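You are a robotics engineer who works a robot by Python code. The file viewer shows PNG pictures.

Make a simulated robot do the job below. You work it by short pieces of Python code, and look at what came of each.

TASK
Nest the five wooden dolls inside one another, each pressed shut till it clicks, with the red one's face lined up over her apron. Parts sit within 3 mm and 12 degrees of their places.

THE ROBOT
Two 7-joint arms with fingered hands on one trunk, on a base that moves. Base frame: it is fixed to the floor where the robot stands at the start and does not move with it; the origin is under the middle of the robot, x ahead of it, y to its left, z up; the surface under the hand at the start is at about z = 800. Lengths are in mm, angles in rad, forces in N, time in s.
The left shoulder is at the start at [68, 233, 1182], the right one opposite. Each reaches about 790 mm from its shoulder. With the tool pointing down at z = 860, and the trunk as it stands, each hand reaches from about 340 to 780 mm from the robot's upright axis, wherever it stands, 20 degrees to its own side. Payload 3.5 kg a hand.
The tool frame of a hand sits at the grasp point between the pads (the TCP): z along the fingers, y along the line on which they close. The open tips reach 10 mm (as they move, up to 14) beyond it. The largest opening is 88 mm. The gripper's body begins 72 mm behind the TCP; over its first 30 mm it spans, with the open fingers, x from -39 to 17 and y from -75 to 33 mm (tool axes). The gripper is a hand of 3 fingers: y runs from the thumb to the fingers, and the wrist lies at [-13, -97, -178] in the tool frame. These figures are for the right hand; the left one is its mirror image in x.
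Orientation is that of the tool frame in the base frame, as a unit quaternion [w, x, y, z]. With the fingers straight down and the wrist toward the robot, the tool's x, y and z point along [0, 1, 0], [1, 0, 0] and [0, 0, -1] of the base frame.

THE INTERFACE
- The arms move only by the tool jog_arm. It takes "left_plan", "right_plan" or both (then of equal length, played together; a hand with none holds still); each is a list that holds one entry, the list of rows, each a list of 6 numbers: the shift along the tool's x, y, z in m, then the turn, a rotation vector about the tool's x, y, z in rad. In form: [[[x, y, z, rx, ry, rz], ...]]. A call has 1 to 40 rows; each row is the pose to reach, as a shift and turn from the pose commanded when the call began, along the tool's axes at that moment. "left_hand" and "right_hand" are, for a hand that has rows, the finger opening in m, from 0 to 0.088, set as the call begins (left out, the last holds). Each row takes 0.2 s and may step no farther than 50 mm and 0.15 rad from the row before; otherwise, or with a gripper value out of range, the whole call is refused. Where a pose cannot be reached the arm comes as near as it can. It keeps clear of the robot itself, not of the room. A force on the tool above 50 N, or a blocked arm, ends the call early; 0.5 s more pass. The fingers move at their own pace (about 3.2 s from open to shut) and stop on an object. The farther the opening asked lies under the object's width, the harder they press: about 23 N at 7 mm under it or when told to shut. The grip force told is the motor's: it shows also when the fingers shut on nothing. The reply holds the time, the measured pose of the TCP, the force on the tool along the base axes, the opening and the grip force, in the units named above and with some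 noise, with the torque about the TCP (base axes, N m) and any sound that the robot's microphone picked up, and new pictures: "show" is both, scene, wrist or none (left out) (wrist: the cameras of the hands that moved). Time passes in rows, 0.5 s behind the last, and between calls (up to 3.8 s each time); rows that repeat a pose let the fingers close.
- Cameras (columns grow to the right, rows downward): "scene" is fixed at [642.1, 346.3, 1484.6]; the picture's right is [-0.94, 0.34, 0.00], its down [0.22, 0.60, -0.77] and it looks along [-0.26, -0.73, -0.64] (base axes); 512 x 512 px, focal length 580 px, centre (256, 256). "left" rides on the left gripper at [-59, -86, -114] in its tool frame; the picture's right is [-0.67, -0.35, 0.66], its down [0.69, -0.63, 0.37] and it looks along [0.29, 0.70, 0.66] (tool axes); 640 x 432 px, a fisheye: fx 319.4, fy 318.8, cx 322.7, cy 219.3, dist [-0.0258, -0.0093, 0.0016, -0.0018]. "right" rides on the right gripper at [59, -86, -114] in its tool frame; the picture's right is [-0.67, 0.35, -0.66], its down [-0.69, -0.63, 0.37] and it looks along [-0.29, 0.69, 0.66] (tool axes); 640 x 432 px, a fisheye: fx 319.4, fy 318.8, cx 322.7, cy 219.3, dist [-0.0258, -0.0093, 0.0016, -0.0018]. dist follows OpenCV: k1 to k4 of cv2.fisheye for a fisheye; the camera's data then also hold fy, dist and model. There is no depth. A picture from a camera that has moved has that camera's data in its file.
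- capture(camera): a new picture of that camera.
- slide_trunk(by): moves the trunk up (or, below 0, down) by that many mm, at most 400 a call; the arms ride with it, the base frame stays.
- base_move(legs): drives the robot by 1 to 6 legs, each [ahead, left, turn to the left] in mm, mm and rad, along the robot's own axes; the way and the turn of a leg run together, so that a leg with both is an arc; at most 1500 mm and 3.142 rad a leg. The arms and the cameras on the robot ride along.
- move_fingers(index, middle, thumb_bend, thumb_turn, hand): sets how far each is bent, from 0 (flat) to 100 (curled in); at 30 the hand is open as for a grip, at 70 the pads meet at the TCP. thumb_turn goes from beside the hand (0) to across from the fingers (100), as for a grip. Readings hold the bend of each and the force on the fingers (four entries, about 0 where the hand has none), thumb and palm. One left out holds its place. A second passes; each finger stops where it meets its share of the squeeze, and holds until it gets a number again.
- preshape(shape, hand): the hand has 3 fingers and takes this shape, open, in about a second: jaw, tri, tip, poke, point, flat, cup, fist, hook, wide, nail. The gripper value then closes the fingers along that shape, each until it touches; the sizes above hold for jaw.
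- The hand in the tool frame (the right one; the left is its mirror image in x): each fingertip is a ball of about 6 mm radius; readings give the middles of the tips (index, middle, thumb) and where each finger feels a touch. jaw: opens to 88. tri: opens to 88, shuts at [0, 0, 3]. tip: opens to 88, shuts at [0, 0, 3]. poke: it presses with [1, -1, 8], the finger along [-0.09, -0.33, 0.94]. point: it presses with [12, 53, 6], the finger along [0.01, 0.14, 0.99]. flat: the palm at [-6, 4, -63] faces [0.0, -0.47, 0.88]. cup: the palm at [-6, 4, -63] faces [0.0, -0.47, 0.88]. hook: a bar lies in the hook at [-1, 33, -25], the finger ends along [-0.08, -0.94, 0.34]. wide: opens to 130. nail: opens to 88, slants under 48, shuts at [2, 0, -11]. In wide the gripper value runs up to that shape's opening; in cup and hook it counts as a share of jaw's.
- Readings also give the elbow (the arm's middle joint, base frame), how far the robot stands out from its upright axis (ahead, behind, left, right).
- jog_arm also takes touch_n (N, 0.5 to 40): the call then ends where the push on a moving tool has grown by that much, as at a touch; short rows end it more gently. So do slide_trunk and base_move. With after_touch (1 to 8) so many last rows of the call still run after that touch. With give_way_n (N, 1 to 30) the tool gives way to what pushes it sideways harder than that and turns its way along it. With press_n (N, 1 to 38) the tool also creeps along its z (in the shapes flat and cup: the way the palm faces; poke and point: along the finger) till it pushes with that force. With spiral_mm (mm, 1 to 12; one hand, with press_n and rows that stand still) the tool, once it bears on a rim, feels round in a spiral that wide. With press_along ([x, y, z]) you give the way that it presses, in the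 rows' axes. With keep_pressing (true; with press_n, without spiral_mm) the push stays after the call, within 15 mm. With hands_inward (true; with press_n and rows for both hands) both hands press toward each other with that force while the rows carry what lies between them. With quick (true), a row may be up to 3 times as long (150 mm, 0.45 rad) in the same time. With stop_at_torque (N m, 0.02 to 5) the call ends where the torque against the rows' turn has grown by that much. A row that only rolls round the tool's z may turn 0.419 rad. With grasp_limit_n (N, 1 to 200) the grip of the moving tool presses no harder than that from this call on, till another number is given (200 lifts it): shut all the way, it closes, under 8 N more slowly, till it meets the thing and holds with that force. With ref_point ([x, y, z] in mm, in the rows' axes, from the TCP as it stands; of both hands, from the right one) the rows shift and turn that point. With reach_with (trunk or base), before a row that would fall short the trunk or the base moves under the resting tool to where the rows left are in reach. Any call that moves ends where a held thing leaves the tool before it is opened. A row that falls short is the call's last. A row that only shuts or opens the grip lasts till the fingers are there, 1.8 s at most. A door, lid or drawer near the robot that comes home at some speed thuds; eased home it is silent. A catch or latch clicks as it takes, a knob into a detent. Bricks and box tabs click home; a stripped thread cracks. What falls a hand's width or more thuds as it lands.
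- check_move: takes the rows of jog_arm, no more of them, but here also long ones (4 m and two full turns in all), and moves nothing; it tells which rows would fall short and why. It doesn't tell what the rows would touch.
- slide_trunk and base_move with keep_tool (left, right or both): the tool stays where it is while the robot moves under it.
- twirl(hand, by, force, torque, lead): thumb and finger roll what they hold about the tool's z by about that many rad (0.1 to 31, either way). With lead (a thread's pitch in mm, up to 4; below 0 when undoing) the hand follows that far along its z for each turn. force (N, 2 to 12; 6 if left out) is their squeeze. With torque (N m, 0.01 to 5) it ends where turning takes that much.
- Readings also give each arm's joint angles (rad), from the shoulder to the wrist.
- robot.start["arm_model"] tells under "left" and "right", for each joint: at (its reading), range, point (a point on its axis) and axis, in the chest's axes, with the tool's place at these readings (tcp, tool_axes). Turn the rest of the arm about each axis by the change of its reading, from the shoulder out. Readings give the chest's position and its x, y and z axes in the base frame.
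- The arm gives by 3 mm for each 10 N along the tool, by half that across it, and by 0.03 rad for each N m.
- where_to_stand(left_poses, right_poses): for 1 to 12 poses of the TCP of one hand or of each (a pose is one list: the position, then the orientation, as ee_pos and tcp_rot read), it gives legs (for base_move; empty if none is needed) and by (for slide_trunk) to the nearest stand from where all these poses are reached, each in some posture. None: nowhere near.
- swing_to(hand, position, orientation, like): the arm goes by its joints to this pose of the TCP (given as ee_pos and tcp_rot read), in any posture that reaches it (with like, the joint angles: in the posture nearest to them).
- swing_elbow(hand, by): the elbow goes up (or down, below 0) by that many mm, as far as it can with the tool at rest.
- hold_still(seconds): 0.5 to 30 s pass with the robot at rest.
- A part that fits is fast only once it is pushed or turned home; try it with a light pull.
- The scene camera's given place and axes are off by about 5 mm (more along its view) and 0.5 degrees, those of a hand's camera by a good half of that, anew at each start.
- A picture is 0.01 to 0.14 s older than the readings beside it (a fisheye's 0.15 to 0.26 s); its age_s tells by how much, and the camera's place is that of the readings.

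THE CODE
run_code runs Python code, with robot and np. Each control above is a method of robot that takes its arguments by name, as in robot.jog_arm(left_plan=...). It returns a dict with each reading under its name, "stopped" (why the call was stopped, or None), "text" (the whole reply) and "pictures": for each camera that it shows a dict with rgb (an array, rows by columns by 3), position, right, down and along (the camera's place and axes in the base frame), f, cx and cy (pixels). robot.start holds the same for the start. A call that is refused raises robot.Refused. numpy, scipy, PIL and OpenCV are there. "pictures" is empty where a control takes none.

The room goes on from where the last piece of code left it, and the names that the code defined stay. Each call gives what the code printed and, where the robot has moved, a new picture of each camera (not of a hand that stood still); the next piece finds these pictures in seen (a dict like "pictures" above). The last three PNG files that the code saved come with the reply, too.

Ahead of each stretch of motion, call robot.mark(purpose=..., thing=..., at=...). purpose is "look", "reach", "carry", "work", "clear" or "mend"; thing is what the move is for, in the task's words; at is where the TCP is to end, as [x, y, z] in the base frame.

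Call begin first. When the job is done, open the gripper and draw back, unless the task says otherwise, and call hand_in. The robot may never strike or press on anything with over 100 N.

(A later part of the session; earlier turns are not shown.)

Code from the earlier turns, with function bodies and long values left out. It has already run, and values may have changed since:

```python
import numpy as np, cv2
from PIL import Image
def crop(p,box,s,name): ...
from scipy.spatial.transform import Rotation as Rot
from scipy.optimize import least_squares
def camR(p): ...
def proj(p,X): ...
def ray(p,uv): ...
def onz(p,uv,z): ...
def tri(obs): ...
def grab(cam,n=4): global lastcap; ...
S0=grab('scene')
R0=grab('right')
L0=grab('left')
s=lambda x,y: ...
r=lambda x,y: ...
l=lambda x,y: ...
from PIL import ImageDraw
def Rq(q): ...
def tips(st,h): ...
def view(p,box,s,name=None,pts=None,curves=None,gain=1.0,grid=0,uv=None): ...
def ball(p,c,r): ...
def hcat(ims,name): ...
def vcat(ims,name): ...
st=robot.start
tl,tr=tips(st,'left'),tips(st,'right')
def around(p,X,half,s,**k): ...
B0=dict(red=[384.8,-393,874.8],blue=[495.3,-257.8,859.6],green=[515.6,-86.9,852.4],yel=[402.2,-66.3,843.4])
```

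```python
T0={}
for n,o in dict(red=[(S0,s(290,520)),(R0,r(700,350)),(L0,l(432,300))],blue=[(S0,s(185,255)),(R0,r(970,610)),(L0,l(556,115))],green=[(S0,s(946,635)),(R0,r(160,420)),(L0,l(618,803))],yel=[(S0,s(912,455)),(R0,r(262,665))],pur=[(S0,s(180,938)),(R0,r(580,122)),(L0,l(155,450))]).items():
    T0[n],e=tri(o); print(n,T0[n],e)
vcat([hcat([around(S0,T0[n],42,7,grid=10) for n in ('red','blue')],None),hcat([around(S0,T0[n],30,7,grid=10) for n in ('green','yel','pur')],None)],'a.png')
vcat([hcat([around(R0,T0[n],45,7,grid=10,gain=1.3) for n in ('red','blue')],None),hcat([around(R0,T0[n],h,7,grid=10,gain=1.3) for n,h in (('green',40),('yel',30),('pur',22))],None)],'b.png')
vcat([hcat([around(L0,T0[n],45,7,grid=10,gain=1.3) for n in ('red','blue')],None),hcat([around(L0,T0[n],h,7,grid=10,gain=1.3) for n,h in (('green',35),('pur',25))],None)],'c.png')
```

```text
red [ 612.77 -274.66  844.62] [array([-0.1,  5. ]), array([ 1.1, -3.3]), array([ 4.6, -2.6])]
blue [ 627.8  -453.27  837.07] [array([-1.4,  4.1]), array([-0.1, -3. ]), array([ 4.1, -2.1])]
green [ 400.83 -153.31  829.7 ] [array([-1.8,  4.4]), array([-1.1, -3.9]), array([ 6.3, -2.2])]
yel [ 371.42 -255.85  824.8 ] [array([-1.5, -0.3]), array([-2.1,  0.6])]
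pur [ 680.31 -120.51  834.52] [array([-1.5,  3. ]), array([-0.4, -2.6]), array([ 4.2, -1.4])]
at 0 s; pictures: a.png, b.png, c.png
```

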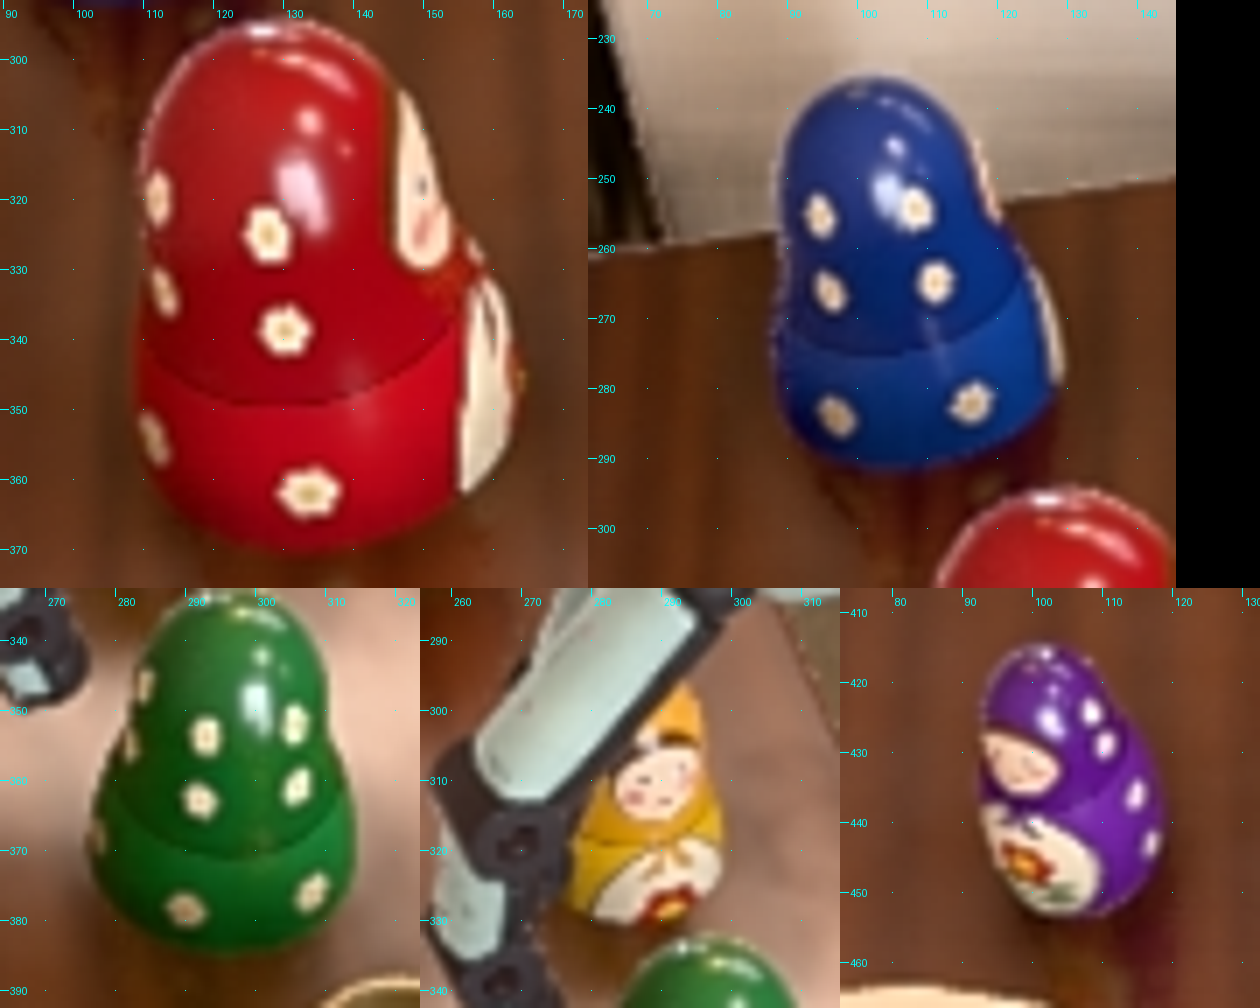

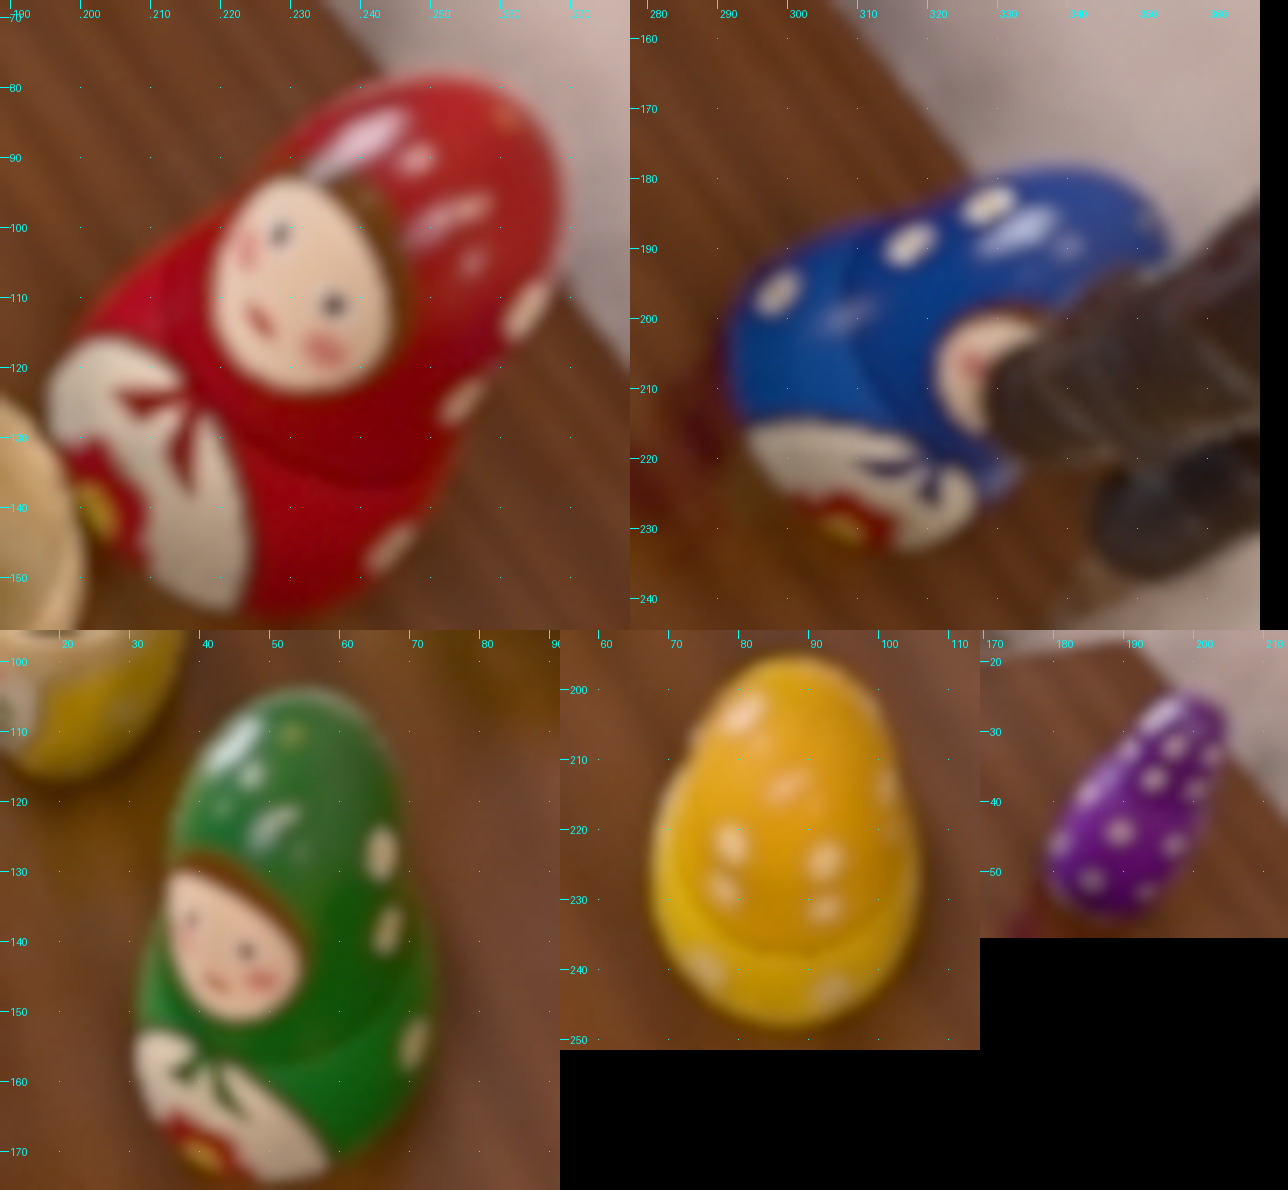

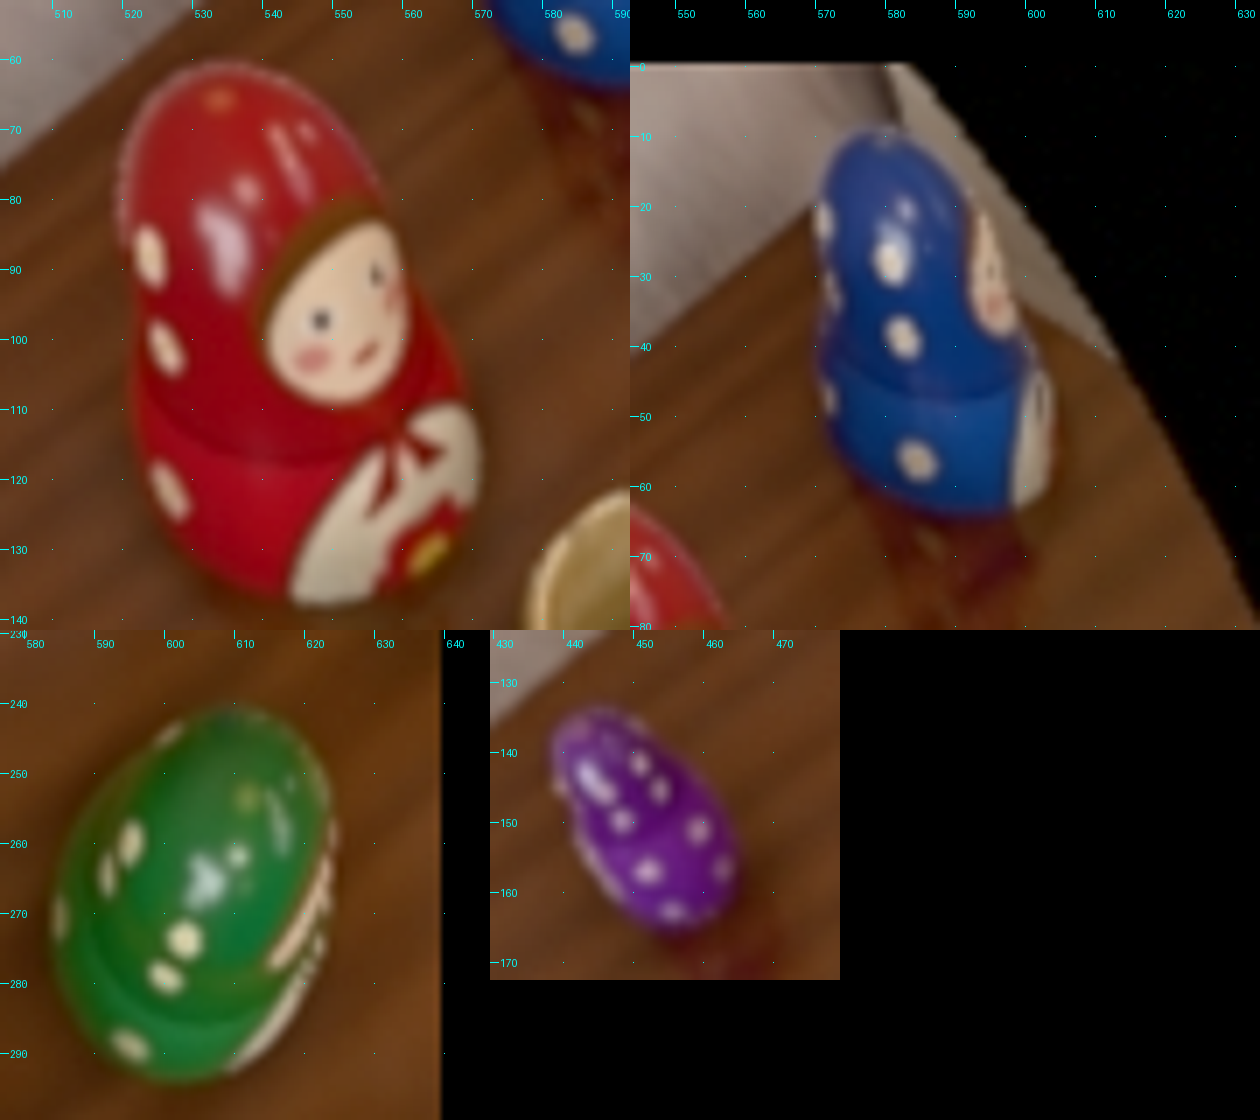

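```python
CAL={c:np.zeros(6) for c in ('scene','right','left')}
SIG=dict(scene=np.array([5,5,8,.009,.009,.009])*.8,right=np.array([3,3,4.5,.005,.005,.005])*.8,left=np.array([3,3,4.5,.005,.005,.005])*.8)
def cor(p,c):
    R=camR(p); u,_,vt=np.linalg.svd(R); R=u@vt
    q=dict(p); q['position']=np.asarray(p['position'])+c[:3]@R; R2=Rot.from_rotvec(c[3:]).as_matrix()@R
    q['right'],q['down'],q['along']=R2; return q
V={'S0':S0,'R0':R0,'L0':L0}
CN={'S':'scene','R':'right','L':'left'}
def C(v,cal=None): return cor(V[v],(cal or CAL)[CN[v[0]]])
PT=dict(eyeA=dict(S0=(149.8,318),R0=(228.6,101),L0=(548.4,97.3)),eyeB=dict(R0=(236.4,111.1),L0=(556.3,90.8)),mouth=dict(R0=(225.7,113.6),L0=(554.8,102)),
rap=dict(R0=(260.8,84.2),L0=(533.8,65.7)),rf1=dict(S0=(127.7,325.1),L0=(524,88.3)),rf2=dict(S0=(130.3,338.7),L0=(526.3,101.2)),rf3=dict(S0=(133.6,362.1),L0=(526.9,121.7)),
bf1=dict(S0=(108.3,254.2),R0=(328.8,183.7),L0=(581,28.2)),bf2=dict(S0=(111.1,264.8),R0=(317.6,189.5),L0=(582.5,38.7)),bf3=dict(S0=(116.4,282),R0=(298.7,196.3),L0=(584.6,56.4)),
gap=dict(R0=(53,110.4),L0=(612,253.6)),g1=dict(S0=(305.8,351.9),L0=(603,274)),g2=dict(S0=(306,361),L0=(600.3,279.2)),g3=dict(S0=(308.3,376),L0=(595.3,289)),g4=dict(S0=(293,353.6),L0=(595.3,260)),
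bb=dict(S0=(217.7,339.5),L0=(586.6,170.7)),gb=dict(R0=(86.9,74.1),L0=(528.7,248.5)),p1=dict(R0=(189.5,44.3),L0=(459.3,151)),p2=dict(R0=(194.3,36.8),L0=(453.9,145.3)),
cR=dict(S0=(248.4,239.8),R0=(207.3,299.3)),cB=dict(S0=(211.6,311),R0=(172,141),L0=(600.3,142.5)),cG=dict(S0=(234.8,408.8),R0=(102.8,49.5),L0=(506.8,232.2)),cY=dict(S0=(321,399.7),R0=(23,85.4),L0=(555.6,317.6)))
names=list(PT); X0=np.array([tri([(V[v],np.array(u)) for v,u in PT[n].items()])[0] for n in names])
def res(x):
    cal={c:x[6*i:6*i+6]*SIG[c] for i,c in enumerate(CAL)}; cs={v:C(v,cal) for v in V}; X=x[18:].reshape(-1,3); o=[x[:18]]
    for n,P in zip(names,X):
        for v,u in PT[n].items(): o.append((proj(cs[v],P)[0]-u)/.35)
    return np.concatenate(o)
so=least_squares(res,np.r_[np.zeros(18),X0.ravel()],loss='soft_l1',f_scale=2)
CAL={c:so.x[6*i:6*i+6]*SIG[c] for i,c in enumerate(CAL)}
print(so.x[:18].reshape(3,6)); print(np.std(so.fun[18:])*.35,np.abs(so.fun[18:]).max()*.35)
PX=dict(zip(names,so.x[18:].reshape(-1,3)))
for n in names: print(n,PX[n])
cov=np.linalg.inv(so.jac.T@so.jac); print(np.sqrt(np.diag(cov))[-12:])
print('corner',tri([(C('S0'),s(902,128)),(C('R0'),np.array([203,427]))]))
print('corner',tri([(C('S0'),np.array([380,461])),(C('L0'),np.array([521,395]))]))
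print('corner',tri([(C('R0'),r(577,53)),(C('L0'),np.array([394,165]))]))
for n,o in dict(red=[('S0',s(290,520)),('R0',r(700,350)),('L0',l(432,300))],blue=[('S0',s(185,255)),('R0',r(970,610)),('L0',l(556,115))],green=[('S0',s(946,635)),('R0',r(160,420)),('L0',l(618,803))],yel=[('S0',s(912,455)),('R0',r(262,665))],pur=[('S0',s(180,938)),('R0',r(580,122)),('L0',l(155,450))]).items():
    T0[n],e=tri([(C(v),u) for v,u in o]); print(n,T0[n],e)
```

```text
[[-0.58  0.53 -0.58  0.85  0.05 -0.71]
 [-0.18 -0.6   0.2  -0.86  0.36 -0.1 ]
 [ 0.73  0.01 -1.61 -0.09 -1.11  0.17]]
0.14351651950345026 0.6909123324201119
eyeA [ 589.28 -261.55  874.33]
eyeB [ 586.32 -278.67  874.44]
mouth [ 585.83 -269.78  859.43]
rap [ 615.63 -274.83  908.59]
rf1 [ 622.3  -248.57  883.7 ]
rf2 [ 622.85 -245.62  858.71]
rf3 [ 625.51 -236.82  817.9 ]
bf1 [ 622.09 -433.06  871.71]
bf2 [ 621.68 -430.86  850.36]
bf3 [ 619.23 -422.88  817.08]
gap [ 401.28 -153.4   875.01]
g1 [ 395.26 -135.5   857.75]
g2 [ 394.62 -133.75  839.7 ]
g3 [ 392.3  -127.61  812.28]
g4 [ 413.21 -139.23  857.31]
bb [ 498.86 -224.64  831.04]
gb [491.3  -95.06 825.97]
p1 [ 669.36 -126.37  831.33]
p2 [ 672.82 -124.99  845.74]
cR [ 389.18 -392.54  867.6 ]
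cB [ 496.66 -258.27  858.22]
cG [518.32 -85.82 849.6 ]
cY [402.47 -66.09 839.58]
[2.66 2.83 4.41 2.92 2.19 3.94 2.93 2.13 3.87 2.55 2.15 3.91]
corner (array([ 286.02, -476.94,  798.35]), [array([-0.8, -0.3]), array([-1.3,  0.5])])
corner (array([354.36,  19.53, 794.32]), [array([0.3, 0. ]), array([ 0. , -0.3])])
corner (array([774.55, -38.88, 800.02]), [array([ 0.3, -0.1]), array([0.1, 0.3])])
red [ 614.62 -275.44  841.6 ] [array([1.7, 1.6]), array([ 1.7, -0.3]), array([-0. , -0.7])]
blue [ 629.13 -454.36  834.85] [array([0.1, 0.9]), array([ 0.5, -0.4]), array([ 0.5, -0.3])]
green [ 401.08 -153.15  825.67] [array([0.1, 0.5]), array([-1.,  0.]), array([ 0.3, -1.5])]
yel [ 375.39 -252.11  817.62] [array([-1.2, -0.2]), array([-1.7,  0.5])]
pur [ 683.69 -120.25  830.6 ] [array([0.4, 0.1]), array([0.2, 0.1]), array([-0.2, -0.1])]
at 0 s; pictures: none, as the robot has not moved
```

```python
from scipy.interpolate import PchipInterpolator, CubicSpline
from scipy.ndimage import map_coordinates, gaussian_filter1d
TT=np.r_[np.linspace(0,.8,60,endpoint=False),.8+.2*np.sin(np.linspace(0,np.pi/2,40))]
KN=np.linspace(0,1,9)
def prof(R,H,g): return TT*H, R*CubicSpline(KN,np.r_[1,g])(TT)*np.sqrt(np.maximum(1-TT**6,0))
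def toobj(p,uv,c,tilt=None):
    d=ray(p,uv); o=np.asarray(p['position'])-c
    if tilt is not None:
        M=Rot.from_rotvec([tilt[0],tilt[1],0]).as_matrix(); d=d@M; o=o@M
    return o,d
def sdf(p,uv,c,z,r,tilt=None):
    o,d=toobj(p,uv,c,tilt); z=np.atleast_1d(z); r=np.atleast_1d(r)
    t=(z[None]-o[2])/d[:,2:3]; x=o[0]+t*d[:,0:1]; y=o[1]+t*d[:,1:2]; rho=np.hypot(x,y)
    k=(x*d[:,0:1]+y*d[:,1:2])/rho/d[:,2:3]
    f=(rho-r[None]); i=f.argmin(1); j=np.arange(len(i))
    return f[j,i]/np.sqrt(1+k[j,i]**2)/t[j,i]*p['f']
def axisof(tilt): return np.array([0,0,1.]) if tilt is None else Rot.from_rotvec([tilt[0],tilt[1],0]).apply([0,0,1.])
def contour(p,c,z,r,n=72,tilt=None):
    z=np.atleast_1d(z); m=proj(p,c+axisof(tilt)*(z.min()*.6+z.max()*.4))[0]; a=np.linspace(0,2*np.pi,n,endpoint=False); e=np.c_[np.cos(a),np.sin(a)]
    ext=max(np.max(r)*1.8,np.ptp(z))/np.linalg.norm(c+[0,0,z.max()]-p['position'])*p['f']
    lo=np.zeros(n); hi=np.full(n,ext)
    for i in range(14):
        mid=(lo+hi)/2; ins=sdf(p,m+e*mid[:,None],c,z,r,tilt)<0; lo=np.where(ins,mid,lo); hi=np.where(ins,hi,mid)
    u=m+e*lo[:,None]; tg=np.roll(u,-1,0)-np.roll(u,1,0); nn=np.c_[tg[:,1],-tg[:,0]]; nn/=np.linalg.norm(nn,axis=1,keepdims=True)
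    return u,nn
def lab(p):
    return cv2.cvtColor(p['rgb'].astype(np.float32)/255,cv2.COLOR_RGB2Lab)
def snap(p,u,nn,w=2.5,wt=(.6,1,1),sign=0,thr=2.0):
    L=lab(p); ts=np.arange(-w-1,w+1.01,.125); q=u[:,None]+nn[:,None]*ts[None,:,None]
    v=np.stack([map_coordinates(L[...,k],[q[...,1],q[...,0]],order=3,mode='nearest')*wt[k] for k in range(3)],-1)
    g=gaussian_filter1d(v,4,axis=1,order=1)*8
    m=np.linalg.norm(g,axis=2) if sign==0 else g[...,0]*sign
    m[:,np.abs(ts)>w]=-1; i=m.argmax(1); j=np.arange(len(i))
    ok=(np.abs(ts[i])<w-.1)&(m[j,i]>thr)&(u[:,0]>2)&(u[:,1]>2)&(u[:,0]<L.shape[1]-3)&(u[:,1]<L.shape[0]-3)
    return q[j,i],ok
PAR=dict(zt=np.array([798.]),g=np.array([.99,.94,.84,.72,.70,.72,.74,.72]),
 Tred=np.array([615.6,-274.8,39.5,110.5]),Tblue=np.array([629,-454.4,33,94.]),Tgreen=np.array([401.2,-153.3,27,77.]),Tyel=np.array([375.4,-252,21,60.]),
 pur=np.array([683.7,-120.2,13,68.]),gp=np.array([1.15,1.22,1.22,1.15,.95,.9,.98,1.1]),
 Bred=np.array([389.2,-392.5,35.5,69.5]),Bblue=np.array([496.7,-258.3,29.5,60.]),Bgreen=np.array([518.3,-85.8,23.5,51.5]),Byel=np.array([402.5,-66.1,17.5,41.5]),lip=np.array([1.8,6.]))
def geom(P,n,kind):
    q=P[n]; c=np.array([q[0],q[1],P['zt'][0]])
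    if n[0]=='T': return (c,)+prof(q[2],q[3],P['g'])
    if n=='pur': return (c,)+prof(q[2],q[3],P['gp'])
    if kind=='in': return c,q[3],q[2]
    if kind=='out': return c,np.array([q[3]-P['lip'][1],q[3]]),np.array([P['T'+n[1:]][2],q[2]+P['lip'][0]])
    if kind=='sh': return c,q[3]-P['lip'][1],P['T'+n[1:]][2]
def edges(v,n,w=2.5,keep=None):
    p=C(v); out={}
    for kind in (['sil'] if n[0]!='B' else ['in','out','sh']):
        c,z,r_=geom(PAR,n,kind); u,nn=contour(p,c,z,r_)
        if kind=='sil': e,ok=snap(p,u,nn,w)
        else:
            X=onz(p,u,c[2]+np.max(z))[:,:2]-c[:2]; tc=(p['position']-c)[:2]; cs=X@tc/np.linalg.norm(tc)/np.linalg.norm(X,axis=1)
            if kind=='in': e,ok=snap(p,u,nn,w,sign=1,thr=1.5); ok&=cs>-.3
            if kind=='out': e,ok=snap(p,u,nn,w,sign=-1); ok&=cs<.1
            if kind=='sh': e,ok=snap(p,u,nn,w); ok&=cs>.1
        if keep is not None: ok&=keep(e)
        out[(v,n,kind)]=e[ok]
    return out
KEEP={('S0','Tyel'):lambda e:(e[:,0]>293)|(e[:,1]>326),('R0','Tblue'):lambda e:(e[:,0]<326)|(e[:,1]<190),('R0','Tred'):lambda e:(e[:,0]>206)|(e[:,1]<128)}
USE=[(v,n) for v in V for n in ['Tred','Tblue','Tgreen','Tyel','pur','Bred','Bblue','Bgreen','Byel'] if not (v=='L0' and n in('Tyel','Bred'))]
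ED={}; EXTRA=[]; VN={}
def pack(d): return np.concatenate([np.ravel(x) for x in d.values()])
def unpack(d,x):
    o={};i=0
    for k,v in d.items(): o[k]=x[i:i+len(v)]; i+=len(v)
    return o
VS=np.array([.25,.25,.25,.0012,.0012,.0012])
def C(v,cal=None,vn=None): return cor(V[v],(cal or CAL)[CN[v[0]]]+(vn or VN).get(v,0))
def solve(nfev=15):
    global CAL,PAR,PX,COV,VN
    D={**{'c'+c:CAL[c]/SIG[c] for c in CAL},**PAR,**{'x'+n:PX[n] for n in PT},**{'n'+v:VN.get(v,np.zeros(6))/VS for v in V if v[0]!='S'}}
    def res(x):
        P=unpack(D,x); cal={c:P['c'+c]*SIG[c] for c in CAL}; vn={v:P['n'+v]*VS for v in V if v[0]!='S'}; cs={v:C(v,cal,vn) for v in V}
        o=[P['c'+c] for c in CAL]+[P['n'+v] for v in vn]+[(P['zt']-800)/5,np.diff(np.r_[1,P['g']],2)/.1,np.diff(np.r_[1,P['gp']],2)/.1,(P['pur'][2:3]-13)/1]
        for n in PT:
            for v,u in PT[n].items(): o.append((proj(cs[v],P['x'+n])[0]-u)/.3)
        for (v,n,kind),e in ED.items():
            if len(e):
                q=sdf(cs[v],e,*geom(P,n,kind))/.4; o.append(np.sign(q)*np.sqrt(np.log1p(q*q))*.5)
        for f in EXTRA: o.append(np.atleast_1d(f(P,cs)))
        return np.concatenate(o)
    so=least_squares(res,pack(D),max_nfev=nfev,x_scale='jac',diff_step=None)
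    P=unpack(D,so.x); CAL={c:P['c'+c]*SIG[c] for c in CAL}; PAR={k:P[k] for k in PAR}; PX={n:P['x'+n] for n in PT}; VN={v:P['n'+v]*VS for v in V if v[0]!='S'}
    COV=unpack(D,np.sqrt(np.diag(np.linalg.pinv(so.jac.T@so.jac)))); return so.cost
for k in ('cR','cB','cG','cY'): PT.pop(k,None)
import time; t0=time.time()
for w in (3.5,2,1.5):
    for v,n in USE: ED.update(edges(v,n,w if n[0]!='B' else min(w,2),KEEP.get((v,n))))
    print(solve(),time.time()-t0)
for k in PAR: print(k,PAR[k],COV[k])
print({c:CAL[c]/SIG[c] for c in CAL})
def over(v,box,s_,name=None,gain=1.2):
    p=C(v); im=view(p,box,s_,gain=gain); d=ImageDraw.Draw(im); T=lambda u:(np.asarray(u)+.5-np.array(box[:2]))*s_
    for (vv,n,kind),e in ED.items():
        if vv==v:
            u,_=contour(p,*geom(PAR,n,kind)); d.line([tuple(a) for a in T(np.r_[u,u[:1]])],fill=(0,255,255))
            for a in T(e): d.ellipse([a[0]-1,a[1]-1,a[0]+1,a[1]+1],fill=(255,0,255))
    if name: im.save(name)
    return im
over('S0',(80,215,350,465),5,'a.png');over('R0',(0,15,360,360),4,'b.png');over('L0',(430,0,640,350),4,'c.png')
```

```text
195.1553977631981 23.152338981628418
148.81701390526996 45.17283916473389
125.71661586342499 61.61306977272034
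zt [801.68] [2.87]
g [0.98 0.92 0.83 0.75 0.73 0.71 0.67 0.65] [0.01 0.01 0.01 0.01 0.01 0.01 0.03 0.12]
Tred [ 616.21 -275.71   41.97  106.36] [2.66 2.02 0.3  1.68]
Tblue [ 630.   -456.46   35.39   90.03] [2.86 2.72 0.26 1.38]
Tgreen [ 401.34 -154.51   28.84   75.33] [2.03 1.76 0.21 1.42]
Tyel [ 376.79 -254.55   22.39   60.27] [2.05 1.88 0.17 1.41]
pur [ 684.27 -121.37   11.93   61.6 ] [2.89 1.93 0.42 1.73]
gp [1.23 1.34 1.33 1.25 1.13 1.06 1.07 1.11] [0.04 0.05 0.05 0.05 0.05 0.06 0.09 0.19]
Bred [ 389.89 -394.33   36.45   67.75] [2.14 2.32 0.27 0.65]
Bblue [ 497.2  -259.48   29.72   57.55] [2.22 1.89 0.22 0.51]
Bgreen [518.3  -86.43  23.25  47.57] [2.22 1.83 0.19 0.55]
Byel [402.01 -66.63  16.55  38.34] [2.   1.83 0.15 0.55]
lip [2.87 5.98] [0.21 0.24]
{'scene': array([-0.77,  1.1 , -0.84,  0.29,  0.11, -0.11]), 'right': array([-0.4 , -0.49,  0.07, -0.55, -0.55, -0.07]), 'left': array([ 0.84, -0.27, -1.62,  0.2 , -0.99,  0.5 ])}
at 0 s; pictures: a.png, b.png, c.png
```

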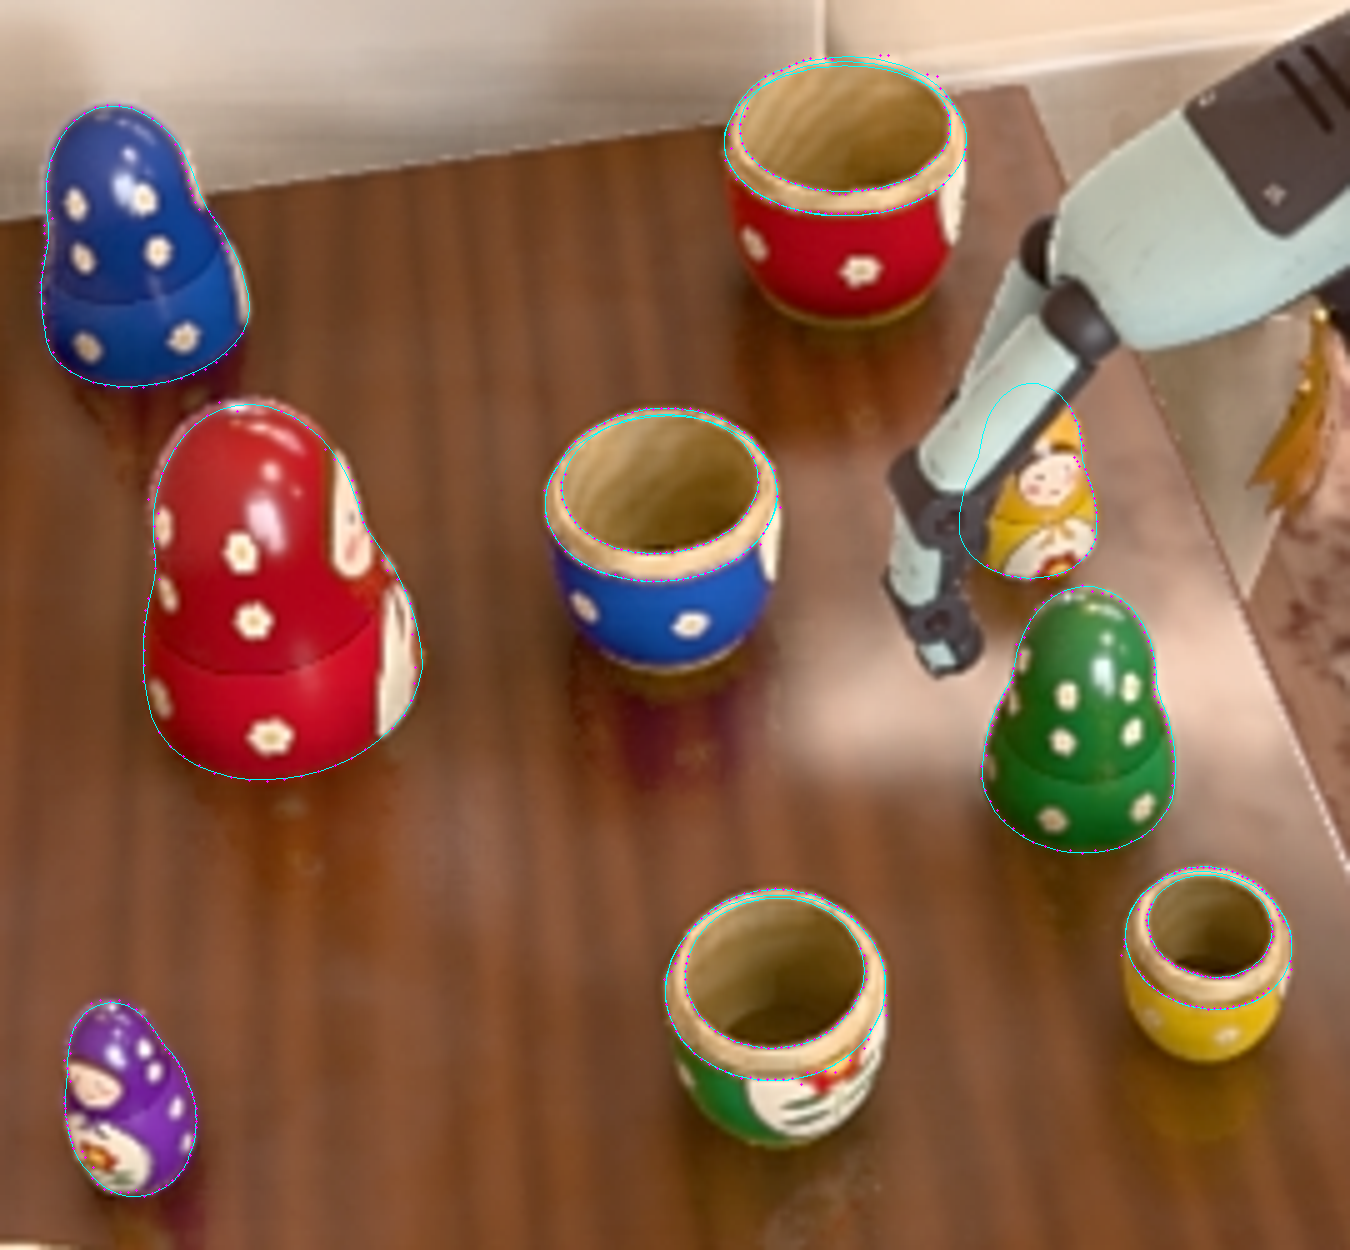

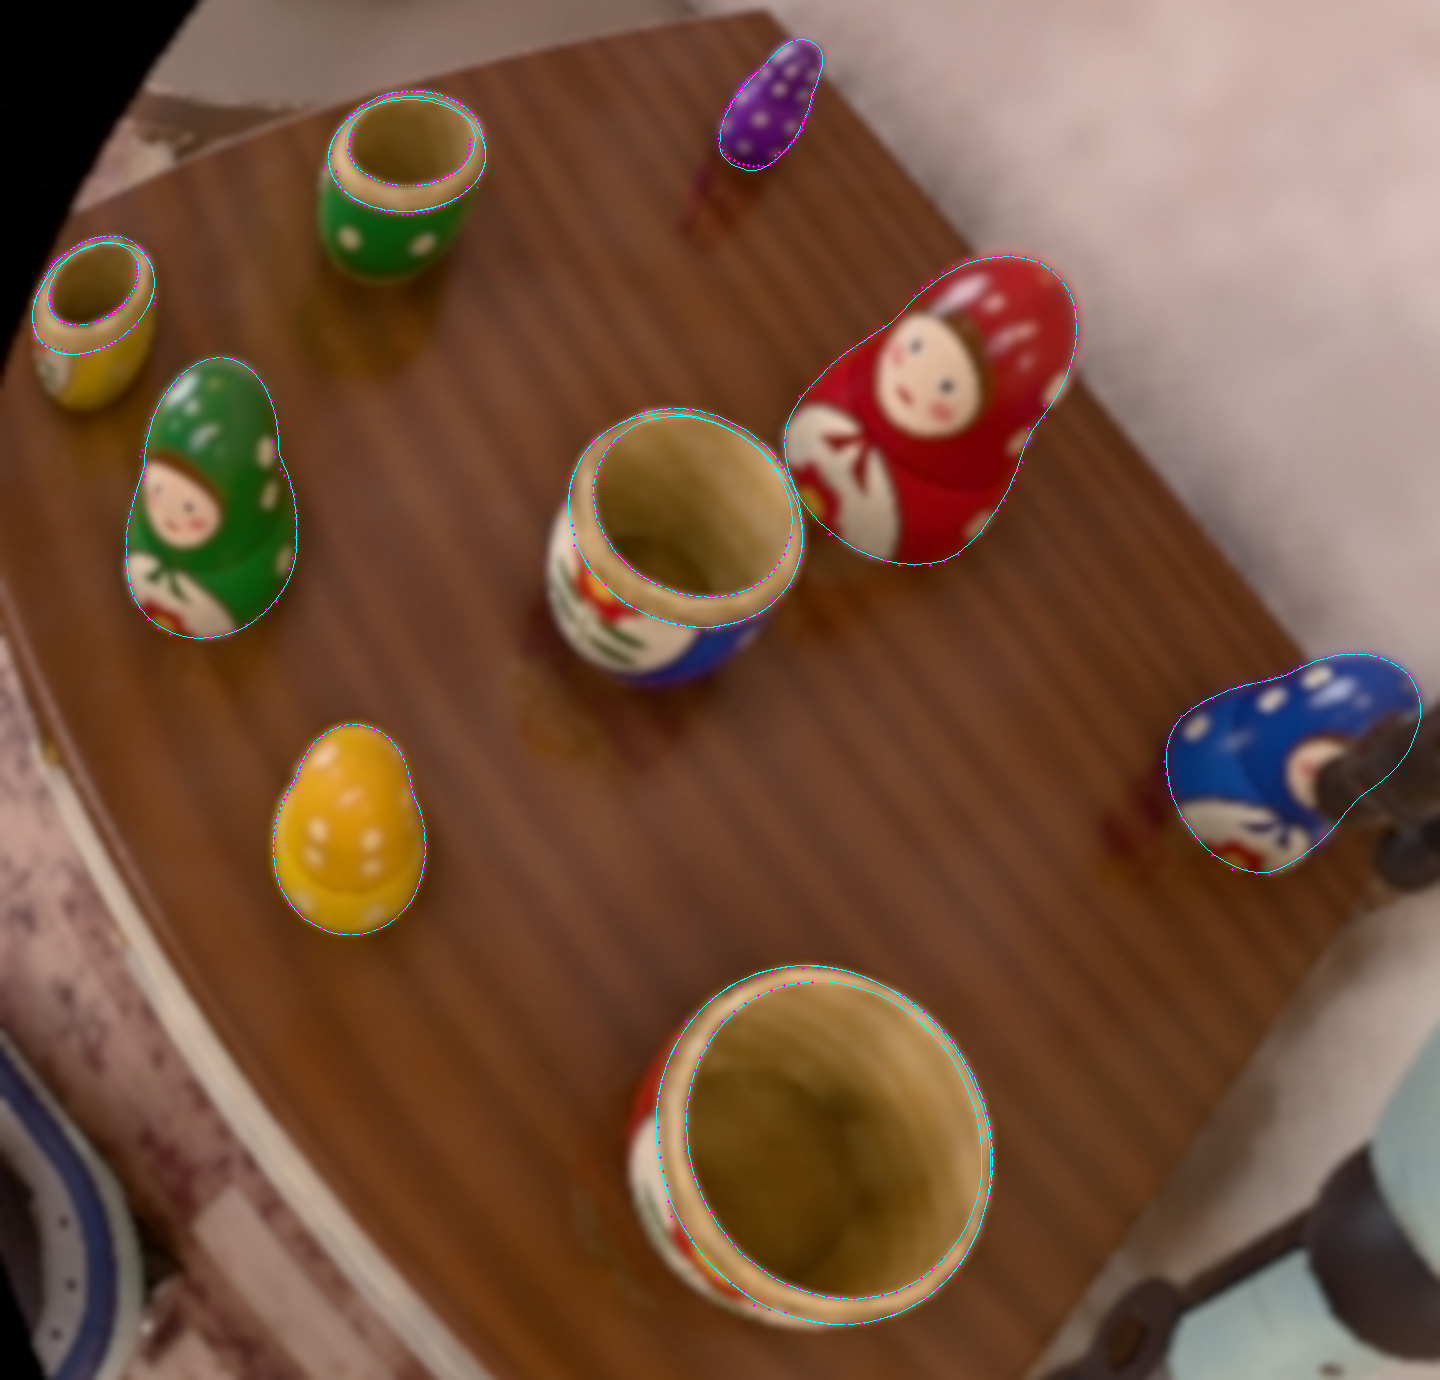

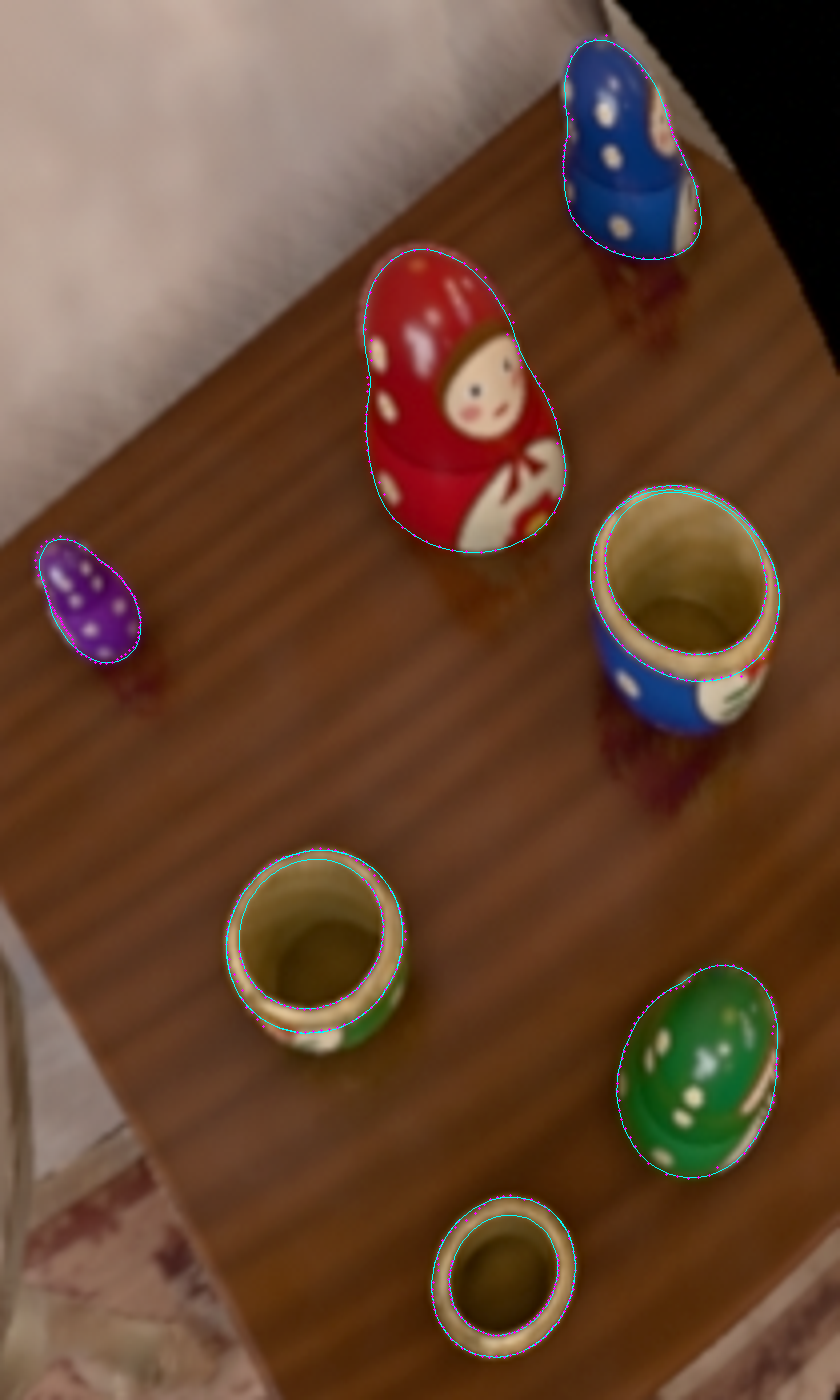

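```python
ST=robot.start
def Ryaw(deg): return Rot.from_euler('z',deg,degrees=True).as_matrix()@np.array([[0,1,0],[1,0,0],[0,0,-1.]])
def quat(R):
    q=Rot.from_matrix(R).as_quat(); return [q[3],q[0],q[1],q[2]]
def pose(st=None,h='right'):
    st=st or ST; return np.array(st[h+'_ee_pos'],float),Rq(st[h+'_tcp_rot'])
def rows(poses,base=None):
    p0,R0_=base or pose()
    return [[*map(float,R0_.T@(np.asarray(p)-p0)/1000),*map(float,Rot.from_matrix(R0_.T@R).as_rotvec())] for p,R in poses]
# piano side plane
a=np.array([286,-477,0.]); e=np.array([420,-59,0.]); e/=np.linalg.norm(e); nrm=np.array([-e[1],e[0],0])
p=C('S0')
for off in (10,40):
    for uv in [(240,50),(22,66),(252,42),(244,200),(358,212),(245,228)]:
        d=ray(p,uv)[0]; t=((a-off*nrm-p['position'])@nrm)/(d@nrm); print(off,uv,p['position']+t*d)
print('table right edge',onz(p,[(60,261),(285,231.5)],801))
keys=[([684,-121,850],15),([402,-67,900],30),([402,-67,852],30),([377,-254,840],10),([402,-67,870],30),([518,-86,930],25),([401,-154,850],20),([518,-86,950],25),([497,-259,960],0),([630,-456,856],-20),([497,-259,980],0),([390,-394,990],-15),([616,-276,865],0),([390,-394,1020],-15)]
for k,y in keys:
    print(k,y,robot.check_move(right_plan=[rows([(k,Ryaw(y))])])['text'][:300])
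ps=[robot.capture(camera='right')['pictures']['right'] for i in range(4)]
print([q['position'] for q in ps],[q['along']*100 for q in ps])
```

```text
10 (240, 50) [ 364.42 -498.11 1158.67]
10 (22, 66) [ 684.81 -543.12 1160.17]
10 (252, 42) [ 345.55 -495.46 1169.58]
10 (244, 200) [ 362.2  -497.8   879.19]
10 (358, 212) [ 134.41 -465.8   817.89]
10 (245, 228) [ 361.19 -497.66  814.17]
40 (240, 50) [ 354.78 -527.05 1147.57]
40 (22, 66) [ 686.09 -573.6  1149.13]
40 (252, 42) [ 335.28 -524.31 1158.85]
40 (244, 200) [ 352.48 -526.73  858.57]
40 (358, 212) [ 116.94 -493.64  795.19]
40 (245, 228) [ 351.44 -526.59  791.34]
table right edge [[ 707.25 -535.68  801.  ]
 [ 286.02 -476.76  801.  ]]
[684, -121, 850] 15 every row is in reach
right fingertips at the last pose, as now bent (base frame): [[729.0, -102.0, 850.0], [734.0, -115.0, 849.0], [635.0, -133.0, 851.0]]
[402, -67, 900] 30 every row is in reach
right fingertips at the last pose, as now bent (base frame): [[441.0, -37.0, 899.0], [449.0, -49.0, 898.0], [358.0, -91.0, 900.0]]
[402, -67, 852] 30 every row is in reach
right fingertips at the last pose, as now bent (base frame): [[441.0, -37.0, 851.0], [449.0, -49.0, 850.0], [358.0, -91.0, 852.0]]
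[377, -254, 840] 10 every row is in reach
right fingertips at the last pose, as now bent (base frame): [[424.0, -240.0, 840.0], [427.0, -253.0, 839.0], [327.0, -262.0, 841.0]]
[402, -67, 870] 30 every row is in reach
right fingertips at the last pose, as now bent (base frame): [[441.0, -37.0, 869.0], [449.0, -49.0, 868.0], [358.0, -91.0, 870.0]]
[518, -86, 930] 25 every row is in reach
right fingertips at the last pose, as now bent (base frame): [[559.0, -59.0, 930.0], [566.0, -72.0, 929.0], [472.0, -106.0, 931.0]]
[401, -154, 850] 20 every row is in reach
right fingertips at the last pose, as now bent (base frame): [[444.0, -132.0, 850.0], [450.0, -144.0, 849.0], [353.0, -170.0, 851.0]]
[518, -86, 950] 25 every row is in reach
right fingertips at the last pose, as now bent (base frame): [[559.0, -59.0, 950.0], [566.0, -72.0, 949.0], [472.0, -106.0, 951.0]]
[497, -259, 960] 0 every row is in reach
right fingertips at the last pose, as now bent (base frame): [[545.0, -253.0, 960.0], [546.0, -267.0, 959.0], [446.0, -258.0, 961.0]]
[630, -456, 856] -20 every row is in reach
right fingertips at the last pose, as now bent (base frame): [[677.0, -467.0, 857.0], [673.0, -480.0, 856.0], [582.0, -438.0, 858.0]]
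[497, -259, 980] 0 every row is in reach
right fingertips at the last pose, as now bent (base frame): [[545.0, -253.0, 980.0], [546.0, -267.0, 979.0], [446.0, -258.0, 981.0]]
[390, -394, 990] -15 every row is in reach
right fingertips at the last pose, as now bent (base frame): [[438.0, -400.0, 990.0], [435.0, -414.0, 989.0], [341.0, -380.0, 991.0]]
[616, -276, 865] 0 every row is in reach
right fingertips at the last pose, as now bent (base frame): [[664.0, -270.0, 865.0], [665.0, -284.0, 864.0], [565.0, -275.0, 866.0]]
[390, -394, 1020] -15 every row is in reach
right fingertips at the last pose, as now bent (base frame): [[438.0, -400.0, 1020.0], [435.0, -414.0, 1019.0], [341.0, -380.0, 1021.0]]
[array([ 284.7, -339. , 1136.1]), array([ 284.7, -339. , 1136.1]), array([ 284.7, -339. , 1136.1]), array([ 284.7, -339. , 1136.1])] [array([ 69.39, -28.58, -66.1 ]), array([ 69.39, -28.58, -66.1 ]), array([ 69.39, -28.58, -66.1 ]), array([ 69.39, -28.58, -66.1 ])]
at 0 s; pictures: scene
```

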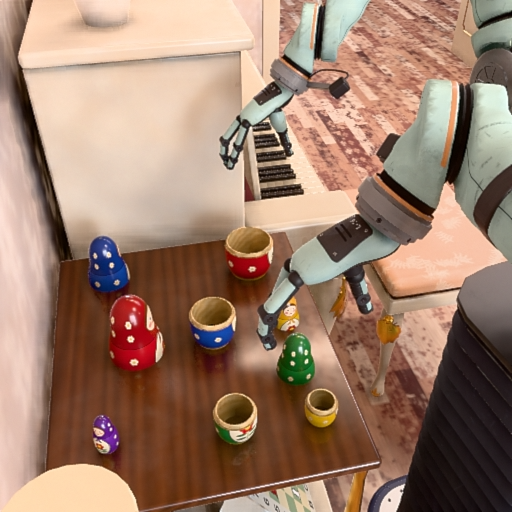

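```python
from scipy.spatial.transform import Slerp
from scipy.interpolate import BSpline
def path(ctrl,R1,base=None,vmax=40,wmax=.12,nmin=2,rot_end=1.0,rot_start=0.0):
    """smooth B-spline from the present pose through control points; eased timing"""
    p0,Ra=base or pose(); P=np.array([p0]+[np.asarray(c,float) for c in ctrl]); k=min(2,len(P)-1)
    kn=np.r_[np.zeros(k),np.linspace(0,1,len(P)-k+1),np.ones(k)]; Q=BSpline(kn,P,k)(np.linspace(0,1,600))
    sl=np.r_[0,np.cumsum(np.linalg.norm(np.diff(Q,axis=0),axis=1))]+np.linspace(0,1e-6,600); L=sl[-1]
    ang=Rot.from_matrix(Ra.T@R1).magnitude(); n=max(nmin,int(np.ceil(1.5*L/vmax)),int(np.ceil(1.5*ang/wmax/(rot_end-rot_start))))
    t=np.arange(1,n+1)/n; u=3*t**2-2*t**3; S=Slerp([0,1],Rot.from_matrix([Ra,R1]))
    return [(np.array([np.interp(x*L,sl,Q[:,i]) for i in range(3)]),S(np.clip((x-rot_start)/(rot_end-rot_start),0,1)).as_matrix()) for x in u]
LOG=[]
def tell(r_):
    p,R=pose(r_); rv=Rot.from_matrix(R@Ryaw(0).T).as_euler('zyx',degrees=True)
    print('t',r_['time'],'stop',r_['stopped'],'pos',p,'yaw,ty,tx',rv,'F',r_['right_wrist_force'],'M',r_['right_moment'])
    print('   open',r_['right_opening'],'grip',r_['right_gripper_force'],'ff',r_['right_finger forces'],'tips',r_['right_fingertips'],'elbow',r_['right_elbow'])
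    for ln in r_['text'].split('\n'):
        if ln.split(':')[0] not in robot.start: print('   >',ln)
CMD=pose()
def run(poses,base=None,**k):
    global ST,CMD
    base=base or pose(); rw=rows(poses,base)
    r_=robot.jog_arm(right_plan=[rw],**k); ST=r_; LOG.append(r_); CMD=(np.array(poses[-1][0],float),poses[-1][1]); tell(r_); return r_
def gpos(xy,z,yaw,off=(-1,0)):
    return np.array([xy[0],xy[1],z])-Ryaw(yaw)@np.array([off[0],off[1],0])
tgt=gpos(PAR['pur'],890,12)
pp=path([[560,-225,1010],tgt+[-10,-8,60],tgt],Ryaw(12))
print(len(pp),robot.check_move(right_plan=[rows(pp)])['text'][:100])
robot.mark(purpose='reach',thing='purple doll',at=tgt.tolist())
run(pp,right_hand=0.046)
V['R1']=grab('right',3); V['S1']=grab('scene',3)
```

```text
18 every row is in reach
right fingertips at the last pose, as now bent (base frame): [[730.0, -104.0, 
t 5.3 stop None pos [ 684.2 -119.2  892.1] yaw,ty,tx [12.09 -0.12 -0.39] F [-0.3, 0.0, -0.1] M [0.02, 0.01, -0.06]
   open 45.3 grip 0.1 ff [0.0, 0.1, 0.1, 0.1, 0.0, 0.0] tips [[4.5, 27.7, 3.6], [-9.1, 29.0, 3.5], [-0.5, -29.5, 1.8]] elbow [342.2, -302.3, 1070.6]
   > right joints allow a turn about the tool's z of: [1.047, -0.873]
at 5 s; pictures: scene, right
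```

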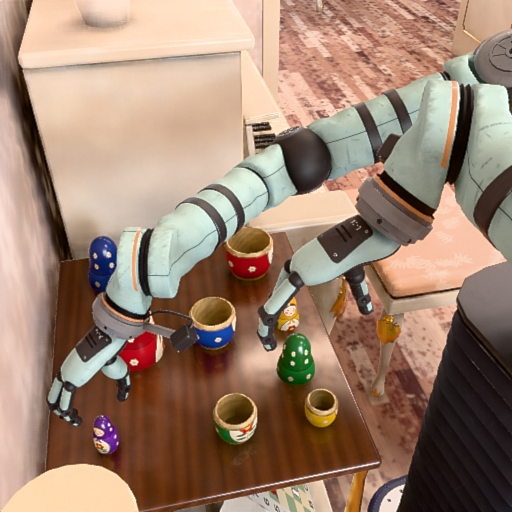

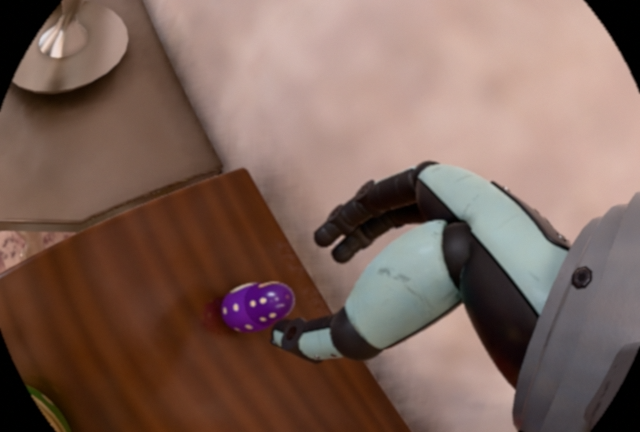

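```python
S1=V.pop('S1')
p=C('R1')
ED.update(edges('R1','pur',5,lambda e:~((e[:,0]>272)&(e[:,1]>318))))
hcat([over('R1',(210,265,310,350),9)],'a.png')
view(p,(220,150,280,200),10,'b.png',grid=10,pts=[[774.5,-38.9,801]])
tr=tips(ST,'right'); ps=cor(S1,CAL['scene'])
hcat([view(ps,(40,360,140,460),7,pts=tr,curves=[ball(ps,c,6) for c in tr],grid=10),view(p,(260,210,380,370),5,pts=tr,curves=[ball(p,c,6) for c in tr],grid=10,gain=1.5)],'c.png')
print(onz(p,[(245,168)],801), ST['robot x, y, heading'],ST['chest position'],ST['left_ee_pos'])
```

```text
[[775.72 -38.68 801.  ]] [-0.0, -0.8, -0.002] [11.0, -1.2, 1165.2] [467.0, 18.1, 1095.4]
at 5 s; pictures: a.png, b.png, c.png
```

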